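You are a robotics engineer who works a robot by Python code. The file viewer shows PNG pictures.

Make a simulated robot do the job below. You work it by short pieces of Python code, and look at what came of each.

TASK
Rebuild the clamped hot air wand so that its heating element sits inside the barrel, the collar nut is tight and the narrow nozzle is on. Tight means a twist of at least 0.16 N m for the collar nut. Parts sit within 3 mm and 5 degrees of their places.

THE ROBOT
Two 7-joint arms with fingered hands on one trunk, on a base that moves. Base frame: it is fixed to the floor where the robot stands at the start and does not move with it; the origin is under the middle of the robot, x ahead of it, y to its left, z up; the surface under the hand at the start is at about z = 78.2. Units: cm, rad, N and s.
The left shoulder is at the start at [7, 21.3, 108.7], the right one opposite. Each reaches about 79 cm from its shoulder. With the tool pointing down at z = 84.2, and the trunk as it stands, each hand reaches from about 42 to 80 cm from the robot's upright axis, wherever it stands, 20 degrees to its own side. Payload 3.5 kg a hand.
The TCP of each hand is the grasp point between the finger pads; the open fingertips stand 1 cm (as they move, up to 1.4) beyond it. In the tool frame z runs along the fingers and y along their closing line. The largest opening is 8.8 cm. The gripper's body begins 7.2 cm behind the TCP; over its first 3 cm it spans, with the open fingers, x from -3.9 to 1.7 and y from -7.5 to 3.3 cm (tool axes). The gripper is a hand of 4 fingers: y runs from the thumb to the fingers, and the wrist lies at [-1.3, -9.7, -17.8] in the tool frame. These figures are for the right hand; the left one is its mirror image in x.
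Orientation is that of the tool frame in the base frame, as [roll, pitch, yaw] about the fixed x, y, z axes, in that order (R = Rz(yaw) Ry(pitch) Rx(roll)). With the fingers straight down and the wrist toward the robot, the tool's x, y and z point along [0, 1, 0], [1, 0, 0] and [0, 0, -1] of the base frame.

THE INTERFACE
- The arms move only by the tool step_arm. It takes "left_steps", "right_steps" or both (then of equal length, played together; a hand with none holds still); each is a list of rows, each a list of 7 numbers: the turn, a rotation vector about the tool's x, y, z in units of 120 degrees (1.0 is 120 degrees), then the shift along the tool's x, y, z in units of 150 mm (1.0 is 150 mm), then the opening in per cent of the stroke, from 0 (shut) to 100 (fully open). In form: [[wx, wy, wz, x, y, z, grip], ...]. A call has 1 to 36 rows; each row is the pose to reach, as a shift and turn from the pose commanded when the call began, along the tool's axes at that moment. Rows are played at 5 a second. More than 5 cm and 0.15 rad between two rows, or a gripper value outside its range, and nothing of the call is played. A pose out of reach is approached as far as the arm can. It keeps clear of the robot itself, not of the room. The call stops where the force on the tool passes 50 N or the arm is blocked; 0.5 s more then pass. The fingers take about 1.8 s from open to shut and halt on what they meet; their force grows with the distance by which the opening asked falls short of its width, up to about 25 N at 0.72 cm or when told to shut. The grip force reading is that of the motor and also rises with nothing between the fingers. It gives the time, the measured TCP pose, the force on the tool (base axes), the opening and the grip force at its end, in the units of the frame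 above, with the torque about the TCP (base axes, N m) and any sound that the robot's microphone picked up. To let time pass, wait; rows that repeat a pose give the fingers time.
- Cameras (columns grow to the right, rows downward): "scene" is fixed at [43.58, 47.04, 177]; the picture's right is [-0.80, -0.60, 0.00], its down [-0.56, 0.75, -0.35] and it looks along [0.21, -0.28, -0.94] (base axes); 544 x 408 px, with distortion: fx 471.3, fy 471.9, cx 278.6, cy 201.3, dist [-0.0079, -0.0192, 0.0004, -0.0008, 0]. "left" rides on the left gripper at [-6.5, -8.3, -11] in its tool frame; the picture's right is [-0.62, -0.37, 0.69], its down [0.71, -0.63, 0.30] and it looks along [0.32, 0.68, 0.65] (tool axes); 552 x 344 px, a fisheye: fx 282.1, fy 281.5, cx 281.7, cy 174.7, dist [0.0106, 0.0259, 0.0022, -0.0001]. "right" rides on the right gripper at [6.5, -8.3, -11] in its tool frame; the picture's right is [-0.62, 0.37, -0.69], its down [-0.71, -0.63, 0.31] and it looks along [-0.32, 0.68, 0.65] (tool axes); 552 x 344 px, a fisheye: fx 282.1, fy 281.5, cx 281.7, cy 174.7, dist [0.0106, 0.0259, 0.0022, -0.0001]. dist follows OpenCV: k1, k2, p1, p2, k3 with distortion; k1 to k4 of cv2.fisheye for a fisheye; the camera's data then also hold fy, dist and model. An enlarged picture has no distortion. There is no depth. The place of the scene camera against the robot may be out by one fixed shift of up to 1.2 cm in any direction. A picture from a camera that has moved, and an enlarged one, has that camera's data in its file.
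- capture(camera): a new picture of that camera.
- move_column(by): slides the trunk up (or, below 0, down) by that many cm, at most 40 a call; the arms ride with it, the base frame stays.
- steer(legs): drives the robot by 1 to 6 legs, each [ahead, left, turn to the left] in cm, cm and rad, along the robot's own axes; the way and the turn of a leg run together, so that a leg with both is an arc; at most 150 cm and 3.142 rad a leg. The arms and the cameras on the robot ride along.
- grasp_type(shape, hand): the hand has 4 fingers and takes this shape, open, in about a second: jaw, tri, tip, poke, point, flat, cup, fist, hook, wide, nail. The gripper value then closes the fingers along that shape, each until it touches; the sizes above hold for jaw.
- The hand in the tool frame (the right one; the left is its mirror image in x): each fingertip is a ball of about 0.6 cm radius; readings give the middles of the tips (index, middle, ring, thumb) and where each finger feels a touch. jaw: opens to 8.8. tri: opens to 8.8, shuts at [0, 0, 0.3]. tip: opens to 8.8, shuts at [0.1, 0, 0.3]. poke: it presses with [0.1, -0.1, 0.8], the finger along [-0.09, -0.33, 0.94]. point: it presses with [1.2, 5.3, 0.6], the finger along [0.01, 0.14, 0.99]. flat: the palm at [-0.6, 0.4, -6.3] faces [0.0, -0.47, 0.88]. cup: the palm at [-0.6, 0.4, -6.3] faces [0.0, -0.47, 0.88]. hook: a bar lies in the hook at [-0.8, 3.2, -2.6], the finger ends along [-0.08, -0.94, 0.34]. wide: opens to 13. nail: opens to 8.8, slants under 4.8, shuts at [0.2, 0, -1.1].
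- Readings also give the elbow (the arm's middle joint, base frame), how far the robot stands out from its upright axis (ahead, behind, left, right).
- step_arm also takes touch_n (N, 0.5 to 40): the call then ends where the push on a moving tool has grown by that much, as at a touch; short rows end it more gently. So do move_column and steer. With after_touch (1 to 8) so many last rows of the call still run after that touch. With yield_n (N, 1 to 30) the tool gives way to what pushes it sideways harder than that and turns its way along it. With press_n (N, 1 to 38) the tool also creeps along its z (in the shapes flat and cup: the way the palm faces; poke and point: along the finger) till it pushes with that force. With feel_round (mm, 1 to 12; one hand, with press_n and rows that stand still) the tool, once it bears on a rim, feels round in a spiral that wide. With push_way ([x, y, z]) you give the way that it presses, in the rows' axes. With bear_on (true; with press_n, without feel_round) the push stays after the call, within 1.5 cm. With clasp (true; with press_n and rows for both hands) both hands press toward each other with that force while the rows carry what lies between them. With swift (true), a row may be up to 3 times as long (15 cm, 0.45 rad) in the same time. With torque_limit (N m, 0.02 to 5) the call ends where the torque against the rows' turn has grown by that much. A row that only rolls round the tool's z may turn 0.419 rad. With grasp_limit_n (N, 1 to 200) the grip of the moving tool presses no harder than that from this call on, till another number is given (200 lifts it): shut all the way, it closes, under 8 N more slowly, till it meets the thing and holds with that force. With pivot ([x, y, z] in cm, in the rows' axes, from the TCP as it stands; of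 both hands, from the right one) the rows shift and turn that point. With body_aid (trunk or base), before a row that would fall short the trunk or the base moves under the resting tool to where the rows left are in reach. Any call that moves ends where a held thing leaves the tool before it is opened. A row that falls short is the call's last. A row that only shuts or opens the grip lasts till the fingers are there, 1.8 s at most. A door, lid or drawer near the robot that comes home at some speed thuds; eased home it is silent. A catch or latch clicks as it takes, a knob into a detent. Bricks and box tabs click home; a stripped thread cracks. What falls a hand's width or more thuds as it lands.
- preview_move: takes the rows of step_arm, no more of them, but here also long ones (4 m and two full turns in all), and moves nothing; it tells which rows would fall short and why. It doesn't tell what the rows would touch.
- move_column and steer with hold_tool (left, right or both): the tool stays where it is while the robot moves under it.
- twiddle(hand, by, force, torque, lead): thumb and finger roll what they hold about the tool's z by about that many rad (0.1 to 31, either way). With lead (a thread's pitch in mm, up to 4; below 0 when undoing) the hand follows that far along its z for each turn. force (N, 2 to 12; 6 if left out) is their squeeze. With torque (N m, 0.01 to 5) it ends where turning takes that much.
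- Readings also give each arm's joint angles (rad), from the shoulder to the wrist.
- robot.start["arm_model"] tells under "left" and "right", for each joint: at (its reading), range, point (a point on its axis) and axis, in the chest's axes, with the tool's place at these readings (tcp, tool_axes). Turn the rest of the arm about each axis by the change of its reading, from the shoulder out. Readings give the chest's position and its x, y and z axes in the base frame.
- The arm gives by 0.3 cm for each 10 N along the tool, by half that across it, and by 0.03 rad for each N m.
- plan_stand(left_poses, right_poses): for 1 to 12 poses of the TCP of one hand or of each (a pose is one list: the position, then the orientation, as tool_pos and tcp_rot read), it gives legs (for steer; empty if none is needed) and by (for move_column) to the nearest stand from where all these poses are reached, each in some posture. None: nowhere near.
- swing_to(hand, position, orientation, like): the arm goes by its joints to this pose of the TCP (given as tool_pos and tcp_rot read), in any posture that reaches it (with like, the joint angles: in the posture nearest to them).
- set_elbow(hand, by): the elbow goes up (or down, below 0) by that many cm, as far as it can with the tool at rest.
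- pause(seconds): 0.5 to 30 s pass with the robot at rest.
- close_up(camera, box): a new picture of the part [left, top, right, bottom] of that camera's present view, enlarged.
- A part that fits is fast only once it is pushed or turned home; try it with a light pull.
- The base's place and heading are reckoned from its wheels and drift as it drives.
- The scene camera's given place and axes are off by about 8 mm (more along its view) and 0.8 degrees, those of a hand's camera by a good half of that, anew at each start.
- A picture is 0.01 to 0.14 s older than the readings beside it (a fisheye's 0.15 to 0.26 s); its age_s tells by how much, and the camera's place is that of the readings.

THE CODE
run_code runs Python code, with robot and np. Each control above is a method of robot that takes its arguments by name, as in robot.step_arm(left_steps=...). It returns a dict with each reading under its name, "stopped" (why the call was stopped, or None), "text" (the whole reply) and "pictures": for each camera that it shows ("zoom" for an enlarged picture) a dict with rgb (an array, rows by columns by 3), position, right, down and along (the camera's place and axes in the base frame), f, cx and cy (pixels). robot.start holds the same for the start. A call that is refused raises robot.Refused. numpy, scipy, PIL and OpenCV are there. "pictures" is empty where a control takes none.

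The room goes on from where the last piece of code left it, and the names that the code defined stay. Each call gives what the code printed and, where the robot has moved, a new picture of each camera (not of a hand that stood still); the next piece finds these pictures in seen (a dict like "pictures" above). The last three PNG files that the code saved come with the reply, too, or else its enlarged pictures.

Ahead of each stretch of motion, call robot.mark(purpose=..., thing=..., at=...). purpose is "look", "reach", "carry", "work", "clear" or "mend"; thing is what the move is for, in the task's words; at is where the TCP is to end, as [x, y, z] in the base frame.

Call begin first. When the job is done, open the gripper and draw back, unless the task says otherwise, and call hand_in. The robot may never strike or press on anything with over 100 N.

Request:
begin()

```text
The code runs in /workdir/runs/start0.
time_s: 0.0
left_tool_pos: [39.43, 40.14, 113.83]
left_tcp_rot: [3.141, 0.001, 1.572]
left_wrist_force: [0.7, 0.5, -0.4]
left_ft_torque: [-0.01, -0.01, -0.02]
left_gripper_width: 8.75
left_grasp_force: 0.1
left_shape: jaw
left_fingertips: [[-0.5, 4.85, 0.24], [0.92, 4.94, 0.35], [2.26, 4.99, 0.06], [0.01, -4.94, 0.09]]
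left_joint angles: [2.964, -0.119, -1.117, 1.888, -0.998, -0.597, -0.202]
left_elbow: [13.5, 20.53, 137.87]
right_tool_pos: [56.2, 0.63, 110.78]
right_tcp_rot: [-3.14, 0.001, 1.569]
right_wrist_force: [-0.9, -0.8, -0.1]
right_ft_torque: [0.01, -0.02, -0.02]
right_gripper_width: 8.75
right_grasp_force: 0.0
right_shape: jaw
right_fingertips: [[0.55, 4.89, 0.18], [-0.92, 5.0, 0.3], [-2.28, 5.02, -0.1], [-0.01, -5.01, 0.07]]
right_joint angles: [2.531, -0.065, 0.946, 1.262, 1.033, -0.485, -0.209]
right_elbow: [25.05, -16.97, 131.6]
trunk travel left (down, up): [-65.0, 19.0]
robot x, y, heading: [0.2, -0.27, -0.0]
stands out: [62.6, 26.5, 45.6, 27.3]
chest position: [0.21, 0.1, 108.69]
chest axes: [[1.0, 0.0, -0.0025], [0.0, 1.0, -0.0011], [0.0025, 0.0011, 1.0]]
at 0 s; pictures: scene, right, left
```

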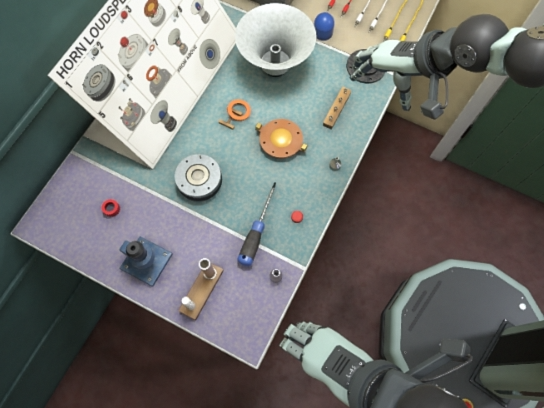

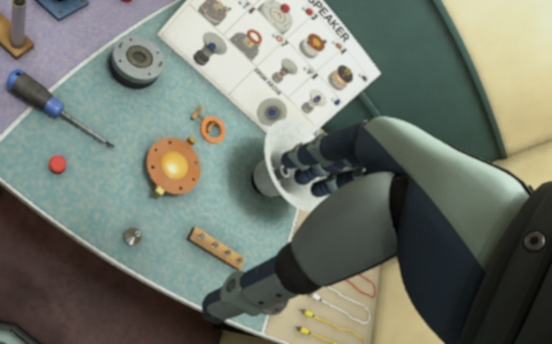

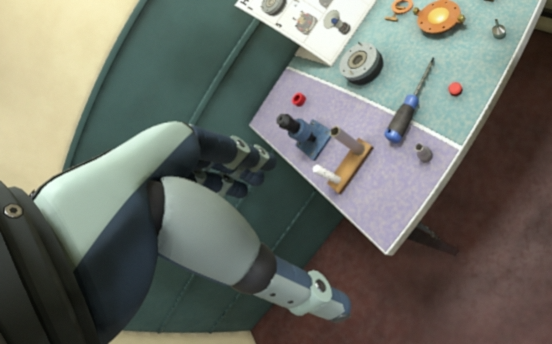

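```python
import numpy as np
from PIL import Image
print(robot.start.keys())
for k,v in robot.start['pictures'].items():
    print(k,{a:b for a,b in v.items() if a!='rgb'})
print(robot.start['arm_model'])
r=robot.close_up(camera='scene',box=[80,180,310,350])
Z1=r['pictures']['zoom']; print({a:b for a,b in Z1.items() if a!='rgb'}, Z1['rgb'].shape)
r=robot.close_up(camera='left',box=[260,70,450,210])
Z2=r['pictures']['zoom']; print({a:b for a,b in Z2.items() if a!='rgb'}, Z2['rgb'].shape)
```

```text
dict_keys(['stopped', 'text', 'time_s', 'left_tool_pos', 'left_tcp_rot', 'left_wrist_force', 'left_ft_torque', 'left_gripper_width', 'left_grasp_force', 'left_shape', 'left_fingertips', 'left_joint angles', 'left_elbow', 'right_tool_pos', 'right_tcp_rot', 'right_wrist_force', 'right_ft_torque', 'right_gripper_width', 'right_grasp_force', 'right_shape', 'right_fingertips', 'right_joint angles', 'right_elbow', 'trunk travel left (down, up)', 'robot x, y, heading', 'stands out', 'chest position', 'chest axes', 'pictures', 'arm_model'])
scene {'position': array([ 43.58,  47.04, 177.  ]), 'right': array([-0.8014, -0.5982,  0.    ]), 'down': array([-0.5597,  0.7499, -0.3526]), 'along': array([ 0.2109, -0.2826, -0.9358]), 'f': 471.3, 'cx': 278.6, 'cy': 201.3, 'fy': 471.9, 'dist': array([-0.0079, -0.0192,  0.0004, -0.0008,  0.    ]), 'model': 'radial', 'age_s': 0.026}
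right {'position': array([ 48.06,   7.21, 121.73]), 'right': array([ 0.3697, -0.6202,  0.6919]), 'down': array([-0.6302, -0.7146, -0.3037]), 'along': array([ 0.6828, -0.3237, -0.655 ]), 'f': 282.1, 'cx': 281.7, 'cy': 174.7, 'fy': 281.5, 'dist': array([ 0.0106,  0.0259,  0.0022, -0.0001]), 'model': 'fisheye', 'age_s': 0.188}
left {'position': array([ 31.16,  33.55, 124.71]), 'right': array([-0.3695, -0.6205, -0.6917]), 'down': array([-0.6297,  0.7146, -0.3046]), 'along': array([ 0.6832,  0.323 , -0.6548]), 'f': 282.1, 'cx': 281.7, 'cy': 174.7, 'fy': 281.5, 'dist': array([ 0.0106,  0.0259,  0.0022, -0.0001]), 'model': 'fisheye', 'age_s': 0.227}
{'left': {'at': [2.96427, -0.11868, -1.11753, 1.88932, -0.99885, -0.59655, -0.20316], 'range': [[-1.15192, 2.96706], [-0.40143, 2.56563], [-2.56563, 2.56563], [0.03491, 2.51327], [-1.46608, 1.46608], [-2.00713, 2.00713], [-3.00197, 3.00197]], 'point': [[6.72, 14.42, 0.05], [6.72, 21.17, 0.06], [8.25, 20.11, 8.71], [13.12, 20.22, 28.99], [22.27, 40.32, 25.55], [29.05, 41.14, 23.2], [32.38, 41.15, 18.82]], 'axis': [[0.0, -1.0, -0.0011], [-0.9848, -0.0002, 0.1739], [-0.1727, 0.1196, -0.9777], [-0.8763, 0.4345, 0.2079], [0.3048, 0.166, 0.9378], [0.1607, -0.9795, 0.1211], [-0.6053, -0.0009, 0.796]], 'slides': [False, False, False, False, False, False, False], 'tcp': [38.82, 39.9, 5.45], 'tool_axes': [[-0.0001, 1.0, 0.001], [1.0, 0.0001, 0.0044], [0.0044, 0.001, -1.0]]}, 'right': {'at': [2.52985, -0.06528, 0.94579, 1.26135, 1.03341, -0.48485, -0.20961], 'range': [[-1.15192, 2.96706], [-0.40143, 2.56563], [-2.56563, 2.56563], [0.03491, 2.51327], [-1.46608, 1.46608], [-2.00713, 2.00713], [-3.00197, 3.00197]], 'point': [[6.72, -14.66, 0.02], [6.72, -21.41, 0.01], [11.78, -20.84, 7.26], [24.87, -17.17, 23.07], [39.39, -0.18, 23.22], [45.89, -0.88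, 20.12], [49.21, -0.87, 15.74]], 'axis': [[0.0, -1.0, -0.0011], [0.8201, 0.0006, -0.5722], [0.5709, 0.0644, 0.8185], [-0.6869, 0.5834, 0.4333], [-0.4069, 0.1852, -0.8945], [-0.1657, -0.978, -0.1271], [0.6051, 0.001, -0.7962]], 'slides': [False, False, False, False, False, False, False], 'tcp': [55.65, 0.41, 2.38], 'tool_axes': [[-0.0001, 1.0, 0.0012], [1.0, 0.0, 0.0041], [0.0041, 0.0012, -1.0]]}}
{'position': array([ 43.58,  47.04, 177.  ]), 'right': array([-0.8014, -0.5982,  0.    ]), 'down': array([-0.5597,  0.7499, -0.3526]), 'along': array([ 0.2109, -0.2826, -0.9358]), 'f': 1112.5, 'cx': 469.7, 'cy': 54.1, 'age_s': 0.026} (410, 544, 3)
{'position': array([ 31.16,  33.55, 124.71]), 'right': array([-0.3695, -0.6205, -0.6917]), 'down': array([-0.6297,  0.7146, -0.3046]), 'along': array([ 0.6832,  0.323 , -0.6548]), 'f': 700.0, 'cx': 56.4, 'cy': 380.4, 'age_s': 0.227} (552, 552, 3)
at 0 s; pictures: 002_zoom.png, 003_zoom.png
```

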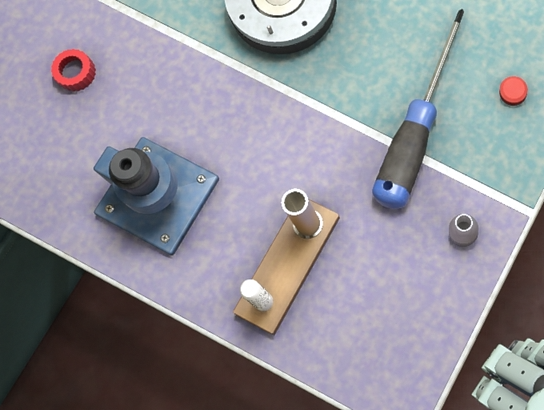

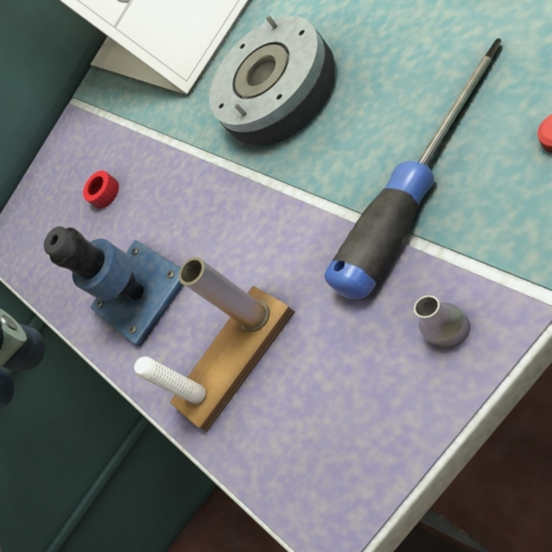

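```python
import cv2
def zoom(cam,box):
    r=robot.close_up(camera=cam,box=box)
    return r['pictures']['zoom']
def save(ims,name,scale=1):
    ims=[i['rgb'] if isinstance(i,dict) else i for i in ims]
    h=max(i.shape[0] for i in ims)
    out=np.concatenate([np.pad(i,((0,h-i.shape[0]),(0,0),(0,0))) for i in ims],1)
    if scale!=1: out=cv2.resize(out,None,fx=scale,fy=scale,interpolation=cv2.INTER_CUBIC)
    Image.fromarray(out).save(name)
S_h=zoom('scene',[105,220,185,290]); S_r=zoom('scene',[165,245,245,325]); 
L_h=zoom('left',[268,100,338,165]); L_r=zoom('left',[305,120,380,198])
S_n=zoom('scene',[90,190,130,226]); S_z=zoom('scene',[256,256,296,292])
L_n=zoom('left',[282,84,316,114]); L_z=zoom('left',[406,136,442,170])
save([S_h,L_h],'a.png');save([S_r,L_r],'b.png');save([S_n,L_n,S_z,L_z],'c.png',0.75)
for z in [S_h,L_h,S_r,L_r,S_n,L_n,S_z,L_z]: print(z['rgb'].shape,z['f'],z['cx'],z['cy'])
```

```text
(410, 544, 3) 2759.5 1054.7 -109.5
(552, 552, 3) 2059.2 113.9 594.6
(410, 544, 3) 2411.8 648.6 -223.2
(552, 552, 3) 1897.9 -151.1 388.1
(410, 544, 3) 5359.4 2190.5 128.9
(552, 552, 3) 2059.2 144.7 846.2
(410, 544, 3) 5359.4 301.3 -621.1
(552, 552, 3) 2059.2 -865.0 452.9
at 0 s; pictures: a.png, b.png, c.png
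```

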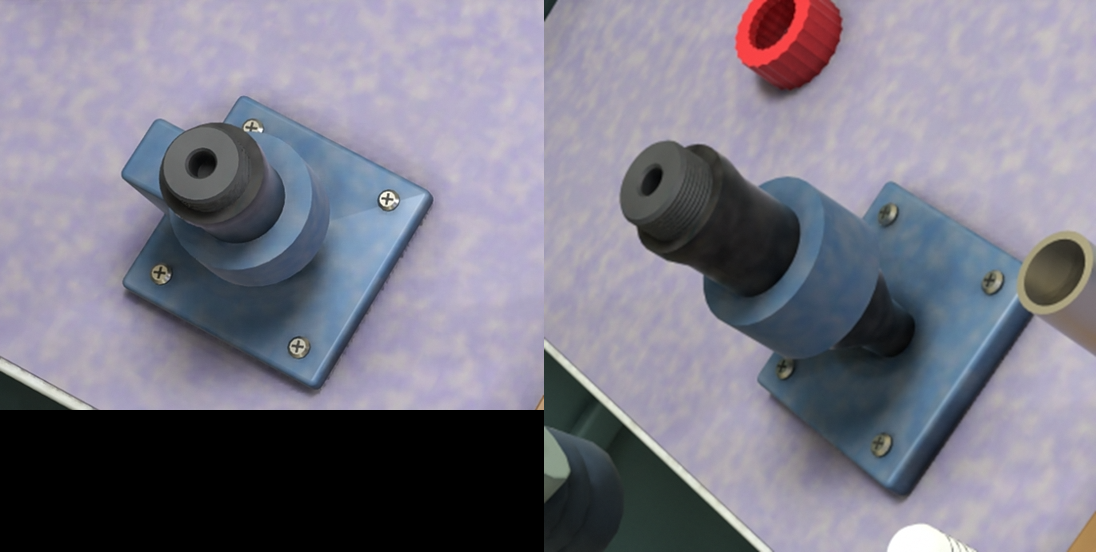

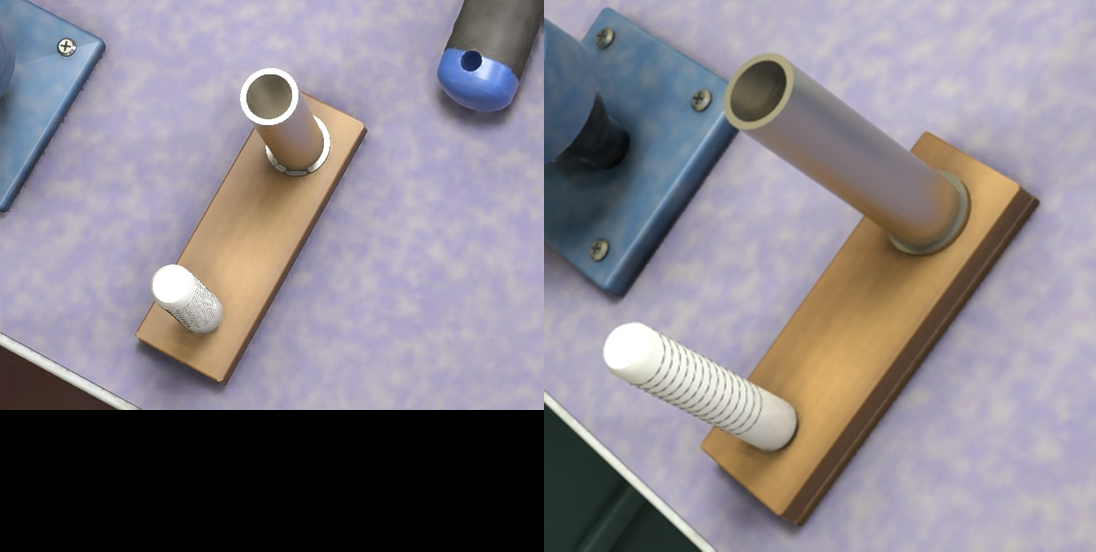

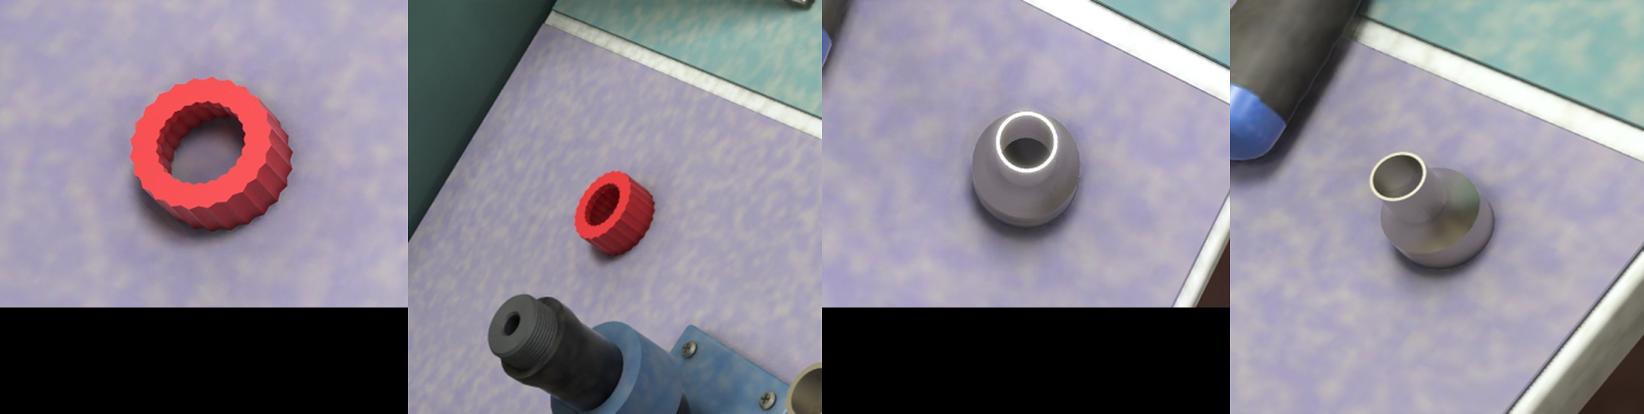

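```python
A=zoom('scene',[315,146,355,182]); B=zoom('right',[110,215,156,260]); C=zoom('scene',[200,0,440,180])
save([A,B,C],'a.png')
R_r=zoom('right',[0,0,140,90])
save([R_r],'b.png',1.5)
save([zoom('scene',[40,0,260,175])],'c.png',2)
```

```text
at 0 s; pictures: a.png, b.png, c.png
```

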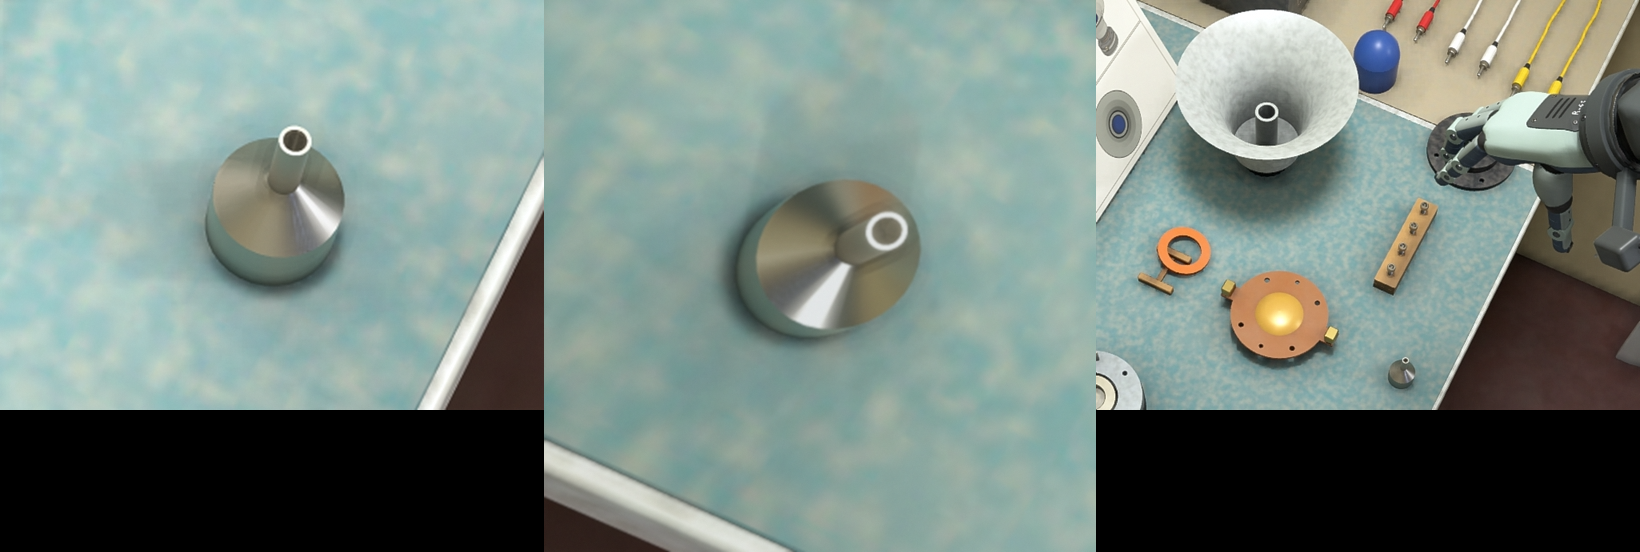

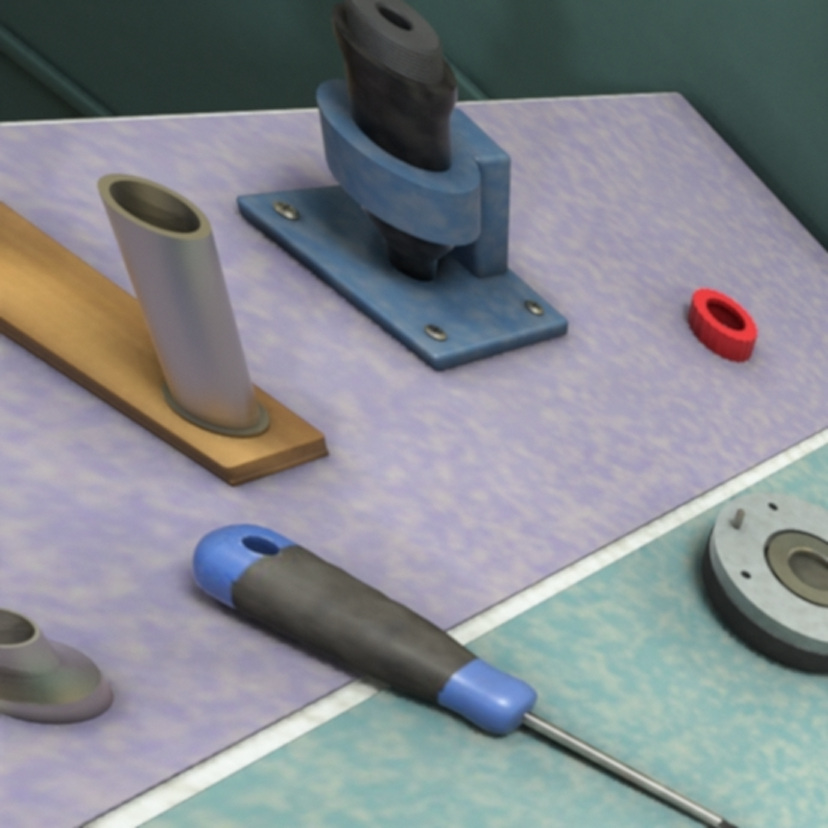

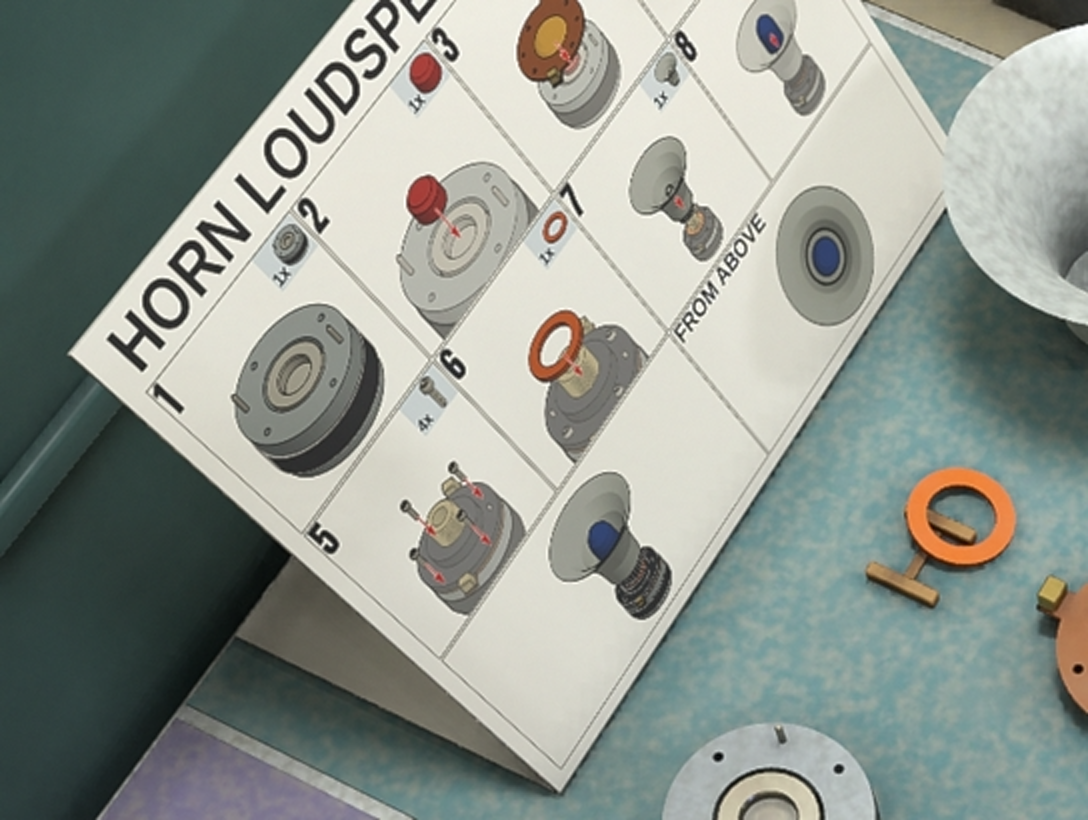

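```python
def ray(p,uv):
    u,v=uv
    x=(u-p['cx'])/p['f']; y=(v-p['cy'])/p.get('fy',p['f'])
    if p.get('model')=='fisheye':
        q=cv2.fisheye.undistortPoints(np.array([[[x,y]]],float),np.eye(3),np.array(p['dist'],float)); x,y=q[0,0]
    elif p.get('model')=='radial':
        q=cv2.undistortPoints(np.array([[[x,y]]],float),np.eye(3),np.array(p['dist'],float)); x,y=q[0,0]
    d=np.array(p['right'])*x+np.array(p['down'])*y+np.array(p['along'])
    return np.array(p['position'],float),d/np.linalg.norm(d)
def tri(obs):
    A=np.zeros((3,3));b=np.zeros(3);rs=[ray(*o) for o in obs]
    for o,d in rs:
        M=np.eye(3)-np.outer(d,d);A+=M;b+=M@o
    X=np.linalg.solve(A,b)
    return X,[round(float(np.linalg.norm(np.cross(X-o,d))),2) for o,d in rs]
def onz(p,uv,z):
    o,d=ray(p,uv);return o+d*(z-o[2])/d[2]
np.set_printoptions(precision=2,suppress=True,linewidth=150)
print('socket',tri([(S_h,(201,162)),(L_h,(651-544,180)),(R_r,(395/1.5,17/1.5))]))
print('socket',tri([(S_h,(201,162)),(L_h,(651-544,180))]))
print('barrel top',tri([(S_r,(270,96)),(L_r,(759-544,91)),(R_r,(153/1.5,205/1.5))]))
print('barrel top',tri([(S_r,(270,96)),(L_r,(759-544,91))]))
print('elem top',tri([(S_r,(172,284)),(L_r,(630-544,348))]))
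print('nut top',tri([(S_n,(202/.75,143/.75)),(L_n,((602-408)/.75,205/.75)),(R_r,(723/1.5,313/1.5))]))
print('wide top',tri([(S_z,((1026-822)/.75,141/.75)),(L_z,((1398-1230)/.75,176/.75))]))
print('narrow top',tri([(A,(295,141)),(B,(886-544,231))]))
print('screw',tri([(S_h,(388,200)),(L_h,(992-544,282)),(R_r,(435/1.5,333/1.5))]))
print('screw',tri([(S_h,(298,347)),(L_h,(881-544,444)),(R_r,(287/1.5,211/1.5))]))
print('screw',tri([(S_h,(253,127)),(L_h,(887-544,214)),(R_r,(534/1.5,308/1.5))]))
print('rack corner',tri([(S_r,(364,125)),(L_r,(1019-544,185)),(R_r,(229/1.5,472/1.5))]))
P=robot.start['pictures']
for uv in [(12,235),(258,368),(304,268),(72,152)]: print(onz(P['scene'],uv,78.2))
```

```text
socket (array([79.07, 44.79, 90.1 ]), [0.63, 0.61, 0.66])
socket (array([80.34, 44.71, 88.8 ]), [0.18, 0.18])
barrel top (array([66.68, 38.7 , 88.06]), [0.7, 0.66, 0.6])
barrel top (array([67.92, 38.53, 86.28]), [0.26, 0.26])
elem top (array([66.7 , 46.3 , 84.46]), [0.15, 0.15])
nut top (array([93.79, 40.85, 79.55]), [0.68, 0.65, 0.75])
wide top (array([56.61, 30.21, 79.15]), [0.4, 0.4])
narrow top (array([60.5 ,  1.92, 80.69]), [0.4, 0.4])
screw (array([77.27, 41.44, 78.8 ]), [0.7, 0.65, 0.68])
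screw (array([76.26, 47.42, 78.77]), [0.7, 0.64, 0.69])
screw (array([83.07, 42.43, 78.79]), [0.69, 0.61, 0.7])
rack corner (array([65.22, 36.43, 78.92]), [0.74, 0.64, 0.63])
[107.9  58.4  78.2]
[48.05 47.84 78.2 ]
[52.46 26.1  78.2 ]
[111.87  36.21  78.2 ]
at 0 s; pictures: none, as the robot has not moved
```

```python
import time,pickle
from scipy.spatial.transform import Rotation as Rot
def tiles(cam,xs,ys,w,h):
    return [zoom(cam,[x,y,x+w,y+h]) for y in ys for x in xs]
t0=time.time()
TS=tiles('scene',[0,100,200,300],[40,120,200,280],120,90)
TL=tiles('left',[240,320,400,470],[0,70,140],80,80)+tiles('left',[340],[180],80,80)
TR=tiles('right',[0,90,180],[0,80,160,230],90,90)
print(time.time()-t0)
def Rc(p): 
    R=np.stack([p['right'],p['down'],p['along']],1).astype(float)
    U,_,Vt=np.linalg.svd(R); return U@Vt
X0,X1,Y0,Y1,RES=45,115,-15,62,0.05
gx,gy=np.meshgrid(np.arange(X0,X1,RES),np.arange(Y0,Y1,RES))
def ortho(ts,R=None,c=None,z=78.2):
    if R is None: R=Rc(ts[0]);c=np.array(ts[0]['position'])
    Q=(np.stack([gx,gy,np.full_like(gx,z)],-1)-c)@R
    x=(Q[...,0]/Q[...,2]).astype(np.float32);y=(Q[...,1]/Q[...,2]).astype(np.float32)
    out=np.zeros(gx.shape+(3,),np.float32);W=np.zeros(gx.shape,np.float32)
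    for t in ts:
        h,w=t['rgb'].shape[:2]
        u=x*t['f']+t['cx'];v=y*t['f']+t['cy']
        wt=np.clip(np.minimum(np.minimum(u-1,w-2-u),np.minimum(v-1,h-2-v)),0,40)*(Q[...,2]>0)
        im=cv2.remap(cv2.GaussianBlur(t['rgb'],(0,0),0.7),u.astype(np.float32),v.astype(np.float32),cv2.INTER_LINEAR)
        out+=im*wt[...,None];W+=wt
    return (out/np.maximum(W,1e-6)[...,None]).astype(np.uint8)
OS,OL,OR=ortho(TS),ortho(TL),ortho(TR)
save([OS[::-1],OL[::-1],OR[::-1]],'a.png',0.42)
print([t['f'] for t in TL],[t['f'] for t in TR])
```

```text
26.68058204650879
[1516.0, 1368.3, 1089.5, 728.1, 1814.3, 1676.4, 1275.1, 884.4, 1915.6, 1770.1, 1389.8, 984.5, 1627.8] [614.4, 1029.6, 1279.0, 765.0, 1214.9, 1580.0, 795.6, 1251.8, 1604.6, 673.7, 1104.1, 1408.8]
at 0 s; pictures: a.png
```

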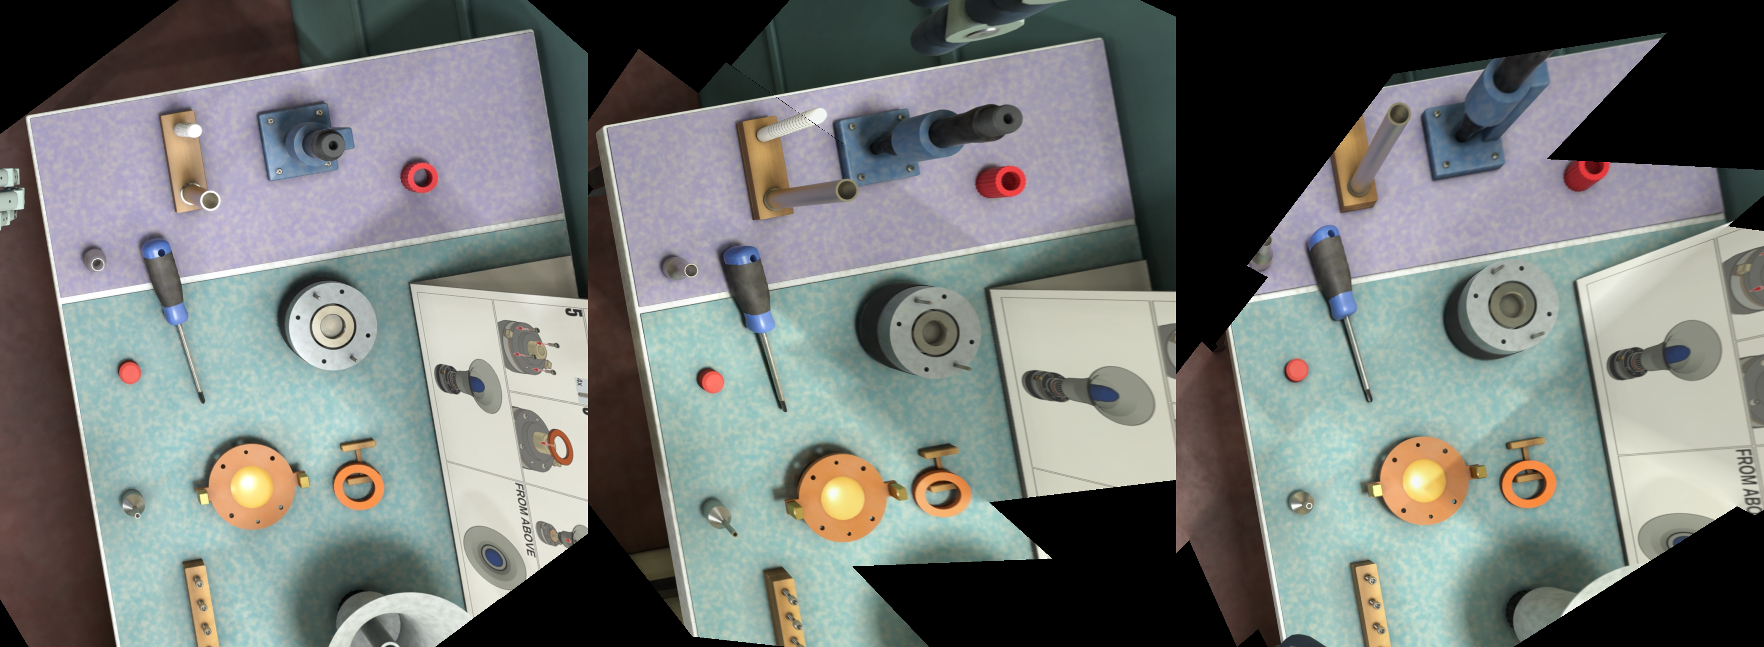

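```python
from scipy.optimize import least_squares
def hp(im):
    g=cv2.cvtColor(im,cv2.COLOR_RGB2LAB).astype(np.float32)
    o=cv2.GaussianBlur(g,(0,0),1.5)-cv2.GaussianBlur(g,(0,0),9)
    return o*np.array([1,1,1.5],np.float32)
def matmask(im):
    h=cv2.cvtColor(cv2.GaussianBlur(im,(0,0),2),cv2.COLOR_RGB2HSV)
    m=((h[...,0]>110)&(h[...,0]<150)&(h[...,1]>18)&(h[...,1]<110)&(h[...,2]>80))|((h[...,0]>65)&(h[...,0]<102)&(h[...,1]>25)&(h[...,1]<120)&(h[...,2]>105))
    m=cv2.morphologyEx(m.astype(np.uint8),cv2.MORPH_CLOSE,np.ones((5,5),np.uint8))
    return cv2.erode(m,np.ones((13,13),np.uint8))
def match(Oa,Ob,srch=45,half=24,step=40,thr=0.6):
    Ha,Hb=hp(Oa),hp(Ob);Ma,Mb=matmask(Oa),matmask(Ob);out=[]
    m=half+srch+1
    for i in range(m,Oa.shape[0]-m,step):
        for j in range(m,Oa.shape[1]-m,step):
            if Ma[i-half:i+half+1,j-half:j+half+1].min()==0 or not Mb[i,j]: continue
            r=cv2.matchTemplate(Hb[i-half-srch:i+half+srch+1,j-half-srch:j+half+srch+1],Ha[i-half:i+half+1,j-half:j+half+1],cv2.TM_CCOEFF_NORMED)
            a,b=np.unravel_index(r.argmax(),r.shape)
            if r[a,b]<thr or min(a,b)==0 or max(a,b)==2*srch: continue
            da=0.5*(r[a-1,b]-r[a+1,b])/(r[a-1,b]-2*r[a,b]+r[a+1,b]);db=0.5*(r[a,b-1]-r[a,b+1])/(r[a,b-1]-2*r[a,b]+r[a,b+1])
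            out.append([X0+j*RES,Y0+i*RES,X0+(j+b+db-srch)*RES,Y0+(i+a+da-srch)*RES,r[a,b]])
    return np.array(out)
mL=match(OS,OL);mR=match(OS,OR);print(len(mL),len(mR),np.median(mL[:,4]),np.median(mR[:,4]))
def dirs(R,c,xy,z=78.2):
    Q=(np.c_[xy,np.full(len(xy),z)]-c)@R;return Q/Q[:,2:]
def hit(R,c,q,z=78.2):
    d=q@R.T;return (c+d*((z-c[2])/d[:,2])[:,None])[:,:2]
def adj(R,c,d): return R@Rot.from_rotvec(d[:3]).as_matrix(), c+R@d[3:]
nS=(Rc(TS[0]),np.array(TS[0]['position']));nL=(Rc(TL[0]),np.array(TL[0]['position']));nR=(Rc(TR[0]),np.array(TR[0]['position']))
VIEWS=[dict(cam='left',nom=nL,qs=dirs(*nS,mL[:,:2]),qh=dirs(*nL,mL[:,2:4]),stand=0),dict(cam='right',nom=nR,qs=dirs(*nS,mR[:,:2]),qh=dirs(*nR,mR[:,2:4]),stand=0)]
def res0(x):
    S=adj(*nS,x[:6]);o=[]
    for v,d in zip(VIEWS,[x[6:12],x[12:18]]):
        o.append(((hit(*S,v['qs'],78.2+x[18])-hit(*adj(*v['nom'],d),v['qh'],78.2+x[18]))/0.03).ravel())
    o+= [x[:3]/0.009,x[3:6]/np.array([.5,.5,.9]),x[6:9]/0.005,x[9:12]/0.3,x[12:15]/0.005,x[15:18]/0.3,x[18:]/0.1]
    return np.concatenate(o)
s=least_squares(res0,np.zeros(19),loss='soft_l1',x_scale=[.01]*3+[1]*3+[.01]*3+[1]*3+[.01]*3+[1]*4)
x0=s.x;print(np.degrees(x0[:3]),x0[3:6],np.degrees(x0[6:9]),x0[9:12],np.degrees(x0[12:15]),x0[15:18],x0[18]);print(np.percentile(np.abs(s.fun[:-19])*0.03,[50,90,99])*10,'mm')
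```

```text
78 92 0.9738361835479736 0.9783636629581451
[-0.09  0.59 -0.58] [0.13 0.14 0.21] [ 0.12 -0.08  0.03] [-0.16  0.46  0.19] [ 0.1  -0.12  0.07] [0.17 0.34 0.28] 0.02501060976996548
[0.05 0.13 0.45] mm
at 0 s; pictures: none, as the robot has not moved
```

```python
CAL={'scene':x0[:6].copy(),'left':x0[6:12].copy(),'right':x0[12:18].copy()}
def fix(p,cam):
    R,c=adj(Rc(p),np.array(p['position'],float),CAL[cam]);q=dict(p);q.update(right=R[:,0],down=R[:,1],along=R[:,2],position=c);return q
fS=lambda p:fix(p,'scene');fL=lambda p:fix(p,'left');fR=lambda p:fix(p,'right')
print('socket',tri([(fS(S_h),(201,162)),(fL(L_h),(651-544,180)),(fR(R_r),(395/1.5,17/1.5))]))
print('barrel top',tri([(fS(S_r),(270,96)),(fL(L_r),(759-544,91)),(fR(R_r),(153/1.5,205/1.5))]))
print('elem top',tri([(fS(S_r),(172,284)),(fL(L_r),(630-544,348))]))
print('nut top',tri([(fS(S_n),(202/.75,143/.75)),(fL(L_n),((602-408)/.75,205/.75)),(fR(R_r),(723/1.5,313/1.5))]))
print('wide top',tri([(fS(S_z),((1026-822)/.75,141/.75)),(fL(L_z),((1398-1230)/.75,176/.75))]))
print('narrow top',tri([(fS(A),(295,141)),(fR(B),(886-544,231))]))
print('screw',tri([(fS(S_h),(388,200)),(fL(L_h),(992-544,282)),(fR(R_r),(435/1.5,333/1.5))]))
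print('rack corner',tri([(fS(S_r),(364,125)),(fL(L_r),(1019-544,185)),(fR(R_r),(229/1.5,472/1.5))]))
def proj(p,X):
    Q=(np.atleast_2d(X)-p['position'])@np.stack([p['right'],p['down'],p['along']],1)
    x,y=Q[:,0]/Q[:,2],Q[:,1]/Q[:,2]
    if p.get('model')=='fisheye':
        r=np.hypot(Q[:,0],Q[:,1]);th=np.arctan2(r,Q[:,2]);k=p['dist'];td=th*(1+k[0]*th**2+k[1]*th**4+k[2]*th**6+k[3]*th**8);x,y=Q[:,0]/r*td,Q[:,1]/r*td
    return np.c_[x*p['f']+p['cx'],y*p.get('fy',p['f'])+p['cy']]
def circ(c,r,ax=(0,0,1),n=72):
    ax=np.array(ax,float);ax/=np.linalg.norm(ax);a=np.cross(ax,[0.3,1,0.1]);a/=np.linalg.norm(a);b=np.cross(ax,a)
    t=np.linspace(0,2*np.pi,n,endpoint=False);return np.array(c)+r*(np.outer(np.cos(t),a)+np.outer(np.sin(t),b))
def view(p,circs=(),center=None,half=None,sc=2,pts=(),col=(0,255,0)):
    im=p['rgb'];o=np.zeros(2)
    if center is not None:
        u=proj(p,center)[0];o=np.round(u-half)
        im=cv2.warpAffine(im,np.array([[1,0,-o[0]],[0,1,-o[1]]],float),(2*half,2*half))
    im=cv2.resize(im,None,fx=sc,fy=sc,interpolation=cv2.INTER_CUBIC).copy()
    for cc in circs:
        for u in proj(p,circ(*cc)):
            w=((u-o)+.5)*sc-.5;cv2.circle(im,(int(round(w[0])),int(round(w[1]))),1,col,-1)
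    for X in pts:
        w=((proj(p,X)[0]-o)+.5)*sc-.5;cv2.drawMarker(im,(int(round(w[0])),int(round(w[1]))),(255,0,255),cv2.MARKER_CROSS,12,1)
    return im
```

```text
socket (array([78.25, 44.52, 90.35]), [0.01, 0.01, 0.02])
barrel top (array([66.07, 38.51, 88.25]), [0.0, 0.01, 0.01])
elem top (array([64.8 , 45.93, 86.63]), [0.01, 0.01])
nut top (array([92.63, 40.58, 80.07]), [0.04, 0.01, 0.05])
wide top (array([54.95, 30.56, 82.19]), [0.01, 0.01])
narrow top (array([59.63,  1.95, 82.21]), [0.01, 0.01])
screw (array([76.4 , 41.16, 79.26]), [0.02, 0.03, 0.03])
rack corner (array([64.58, 36.22, 79.25]), [0.05, 0.11, 0.09])
at 0 s; pictures: none, as the robot has not moved
```

```python
SOCK=np.array([78.25,44.52,90.35]);BAR=np.array([66.07,38.51,88.25]);ELE=np.array([64.8,45.93,86.63]);NUT=np.array([92.63,40.58,80.07]);NOZ=np.array([59.63,1.95,82.21])
def at(P,z): return np.array([P[0],P[1],z])
cb=[(BAR,1.1),(BAR,0.9),(at(BAR,79.4),1.35),(at(BAR,79.4),1.1)]
ce=[(ELE,0.7),(at(ELE,79.25),0.7)]
ch=[(SOCK,1.3),(SOCK,0.5),(at(SOCK,89.15),1.3),(at(SOCK,89.15),1.7)]
cn=[(NUT,1.95),(NUT,1.2),(at(NUT,78.2),1.95)]
cz=[(NOZ,0.3),(at(NOZ,78.2),1.35),(at(NOZ,79.7),1.35)]
save([view(fL(L_r),cb+ce,sc=2),view(fS(S_r),cb+ce,sc=2)],'a.png')
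save([view(fL(L_h),ch,center=SOCK-[0,0,1],half=100,sc=4),view(fS(S_h),ch,center=SOCK,half=100,sc=4)],'b.png')
save([view(fL(L_n),cn,center=NUT,half=100,sc=2),view(fS(S_n),cn,center=NUT,half=150,sc=2),view(fS(A),cz,center=NOZ-[0,0,2],half=110,sc=2),view(fR(B),cz,center=NOZ-[0,0,2],half=110,sc=2)],'c.png')
```

```text
at 0 s; pictures: b.png, c.png
```

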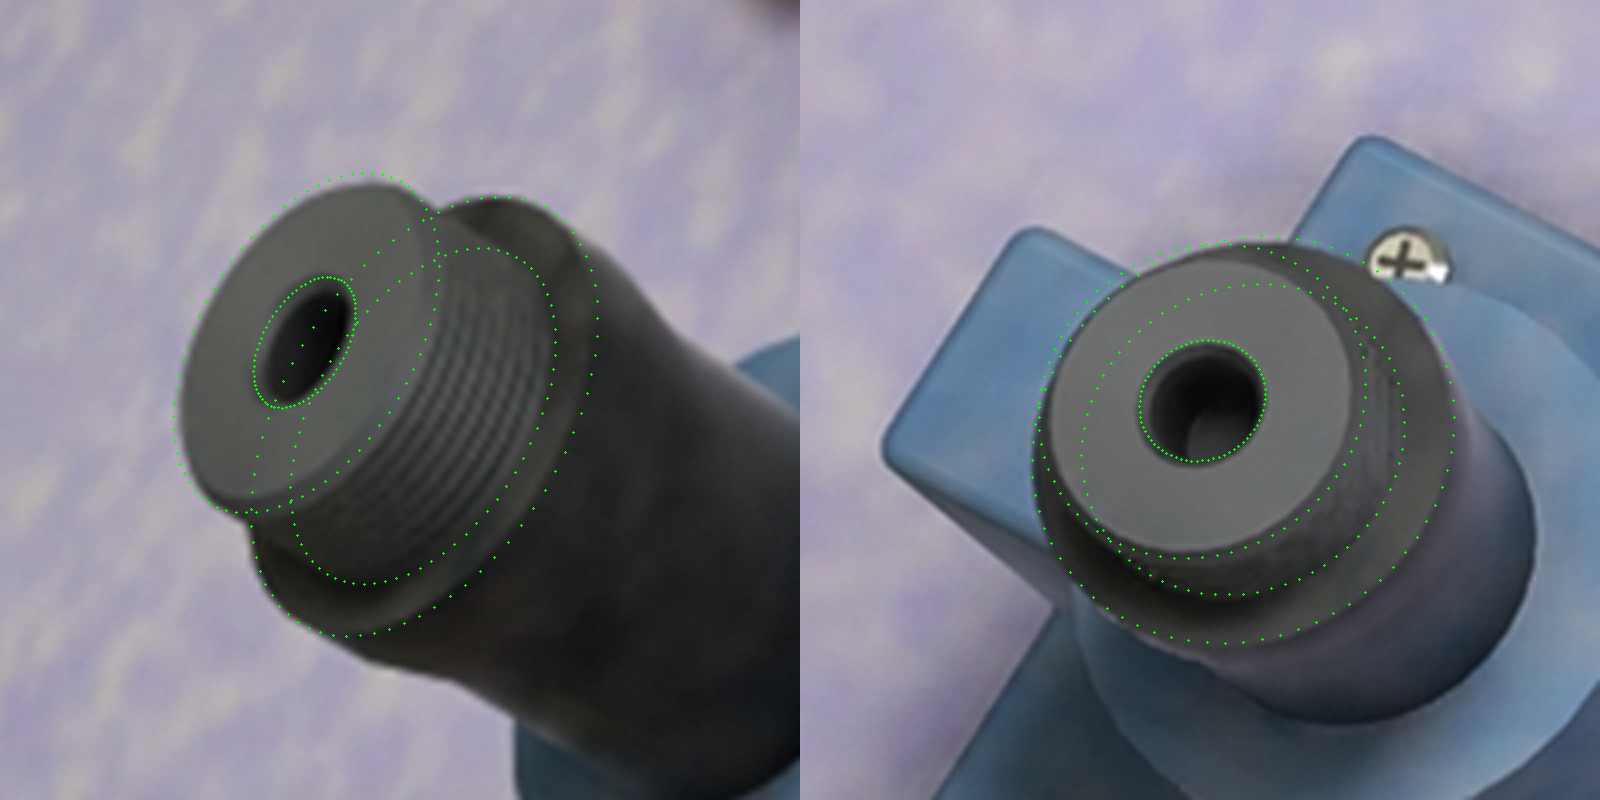

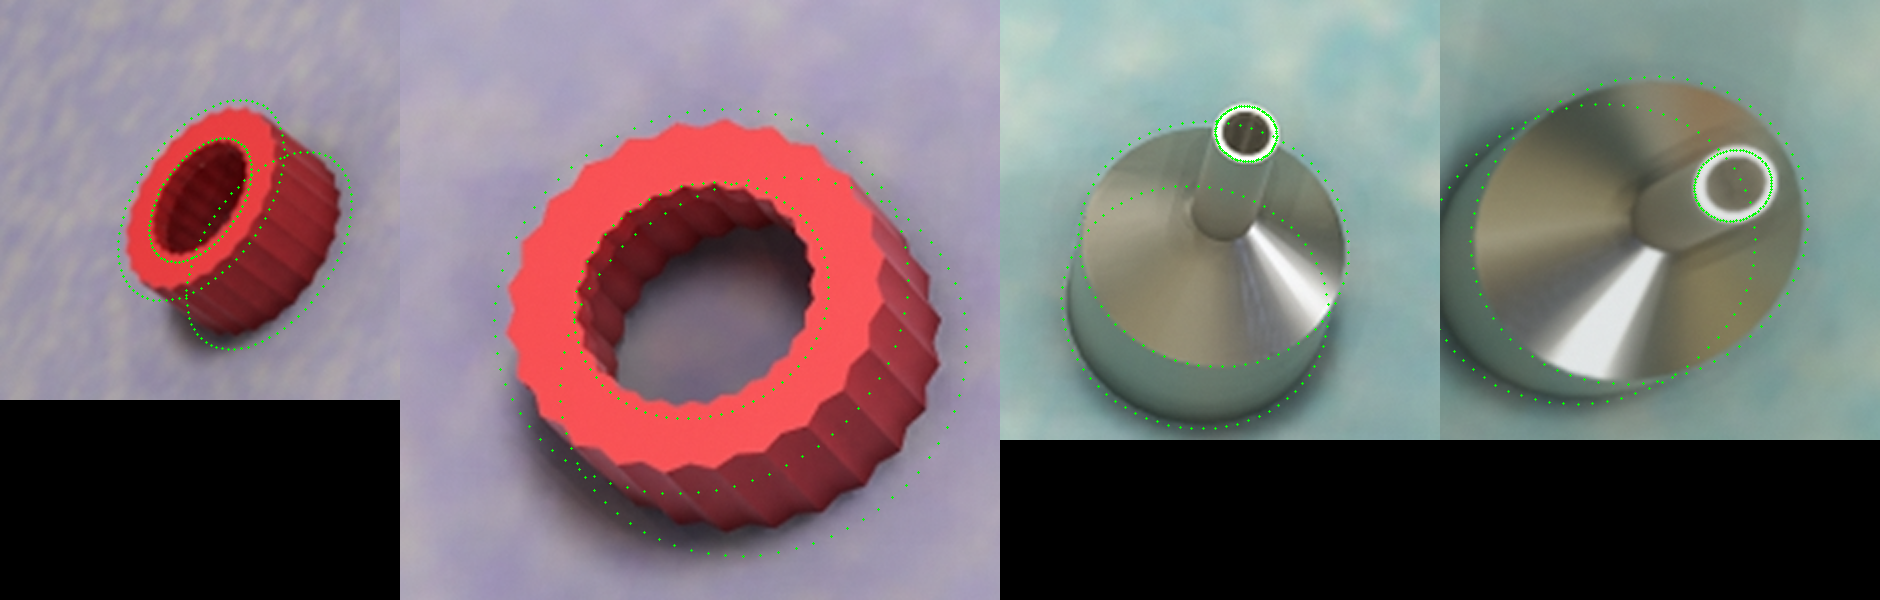

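View /workdir/runs/start0/a.png

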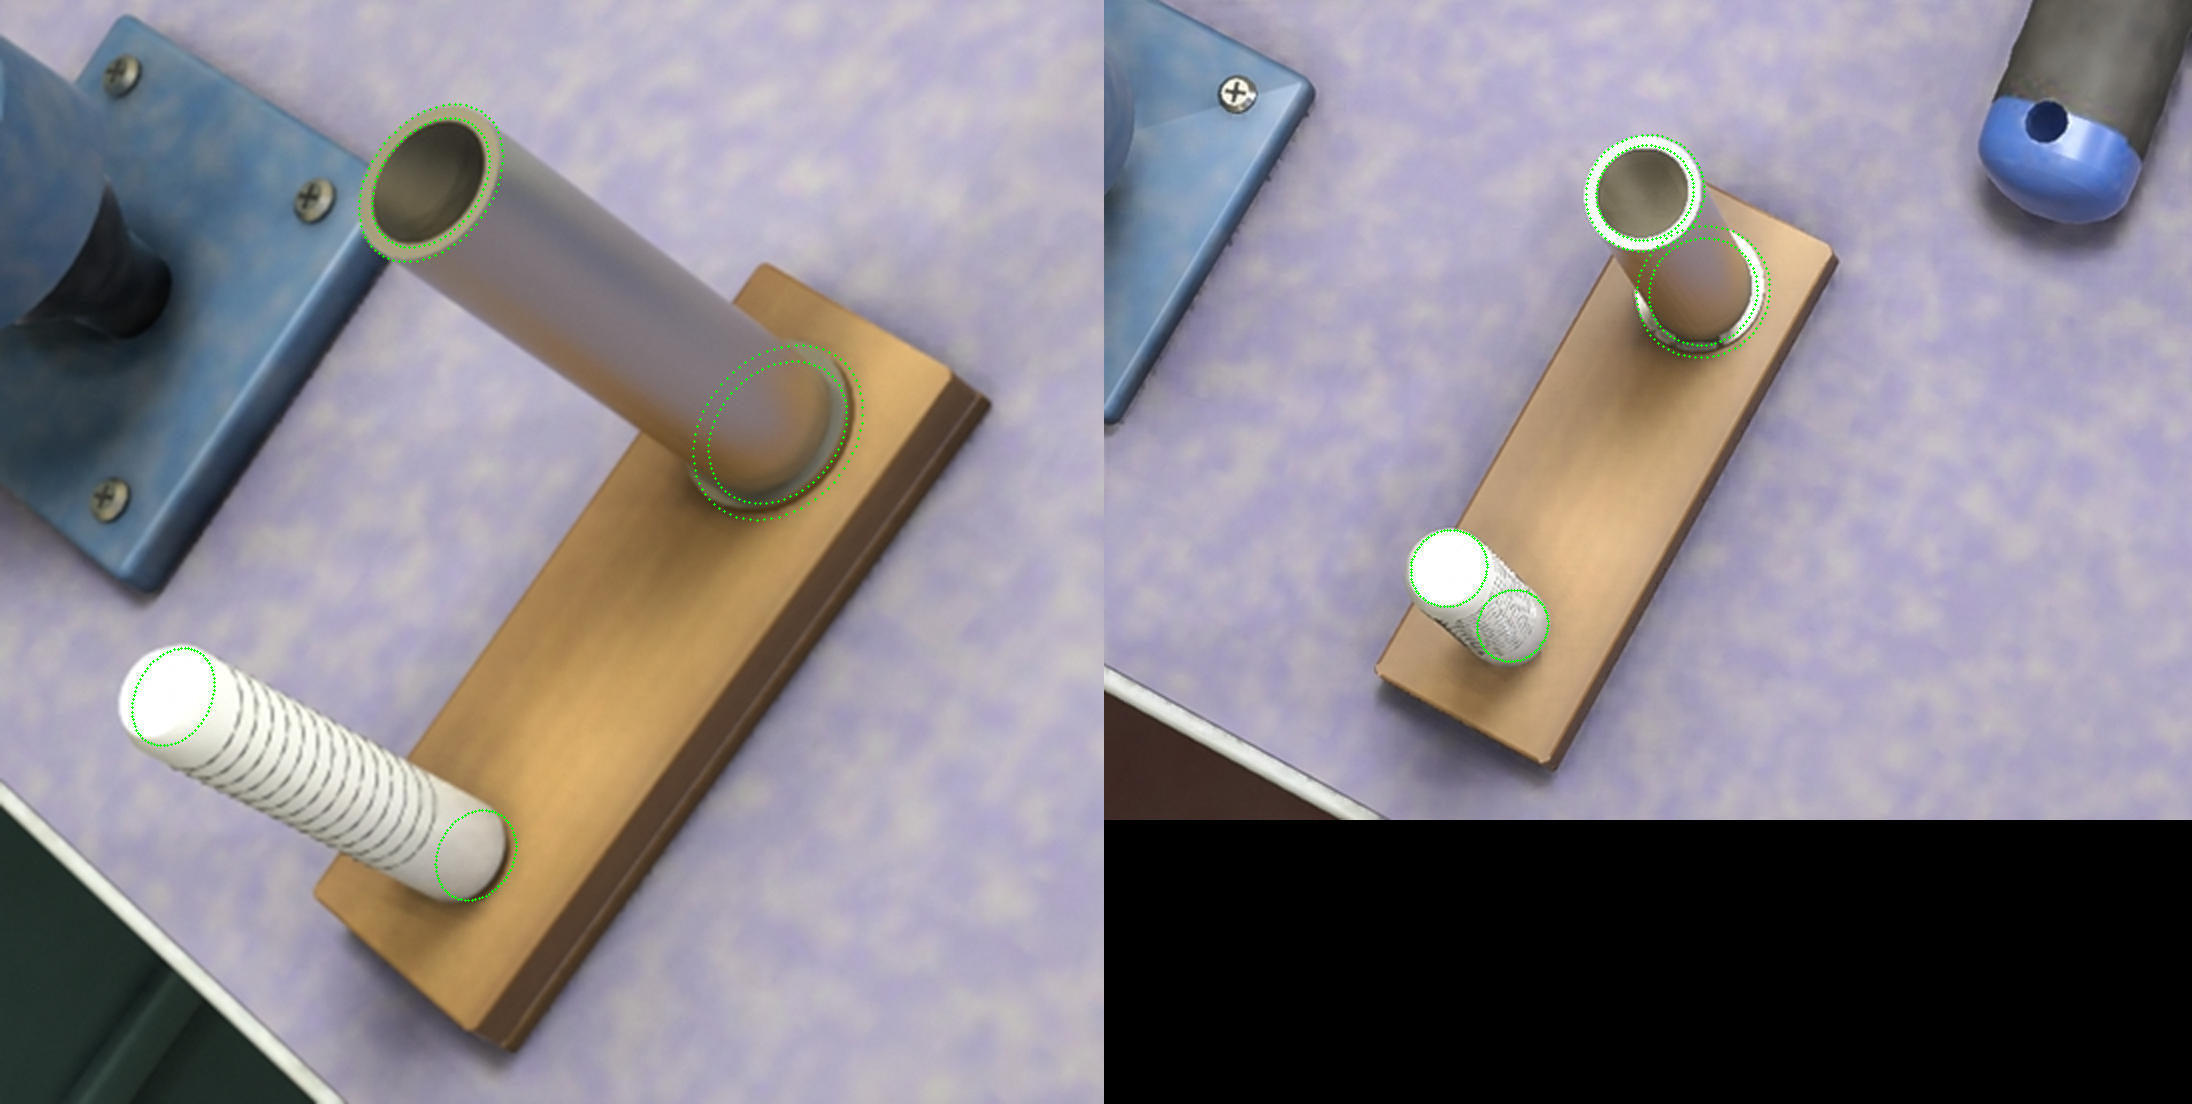

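```python
def TR_(r,h): return Rot.from_euler('xyz',r[h+'_tcp_rot']).as_matrix(),np.array(r[h+'_tool_pos'],float)
ST=robot.start
def rawproj(cam,X,pic=None):
    return proj(fix(pic,cam),X)
def zoom_at(cam,X,half,pic):
    u=proj(fix(pic,cam),X)[0];W,H=(544,408) if cam=='scene' else (552,344)
    b=[int(max(0,u[0]-half)),int(max(0,u[1]-half)),int(min(W,u[0]+half)),int(min(H,u[1]+half))]
    return zoom(cam,b)
ims=[]
for h in ['left','right']:
    R,p=TR_(ST,h);tips=np.array(ST[h+'_fingertips'])@R.T+p
    for k in [0,3]:
        z=fix(zoom_at(h,tips[k],42,P[h]),h)
        ims.append(view(z,[(t,0.6,t-z['position']) for t in tips],sc=1))
save(ims,'a.png',0.85)
ims=[]
for h in ['left','right']:
    R,p=TR_(ST,h);tips=np.array(ST[h+'_fingertips'])@R.T+p
    z=fS(zoom_at('scene',p+[0,0,3],50,P['scene']))
    ims.append(view(z,[(t,0.6,t-z['position']) for t in tips],sc=2))
save(ims,'b.png',0.9)
save([zoom('left',[340,170,552,344]),zoom('right',[0,150,330,344]),zoom('scene',[330,200,544,408])],'c.png')
```

```text
at 0 s; pictures: a.png, b.png, c.png
```

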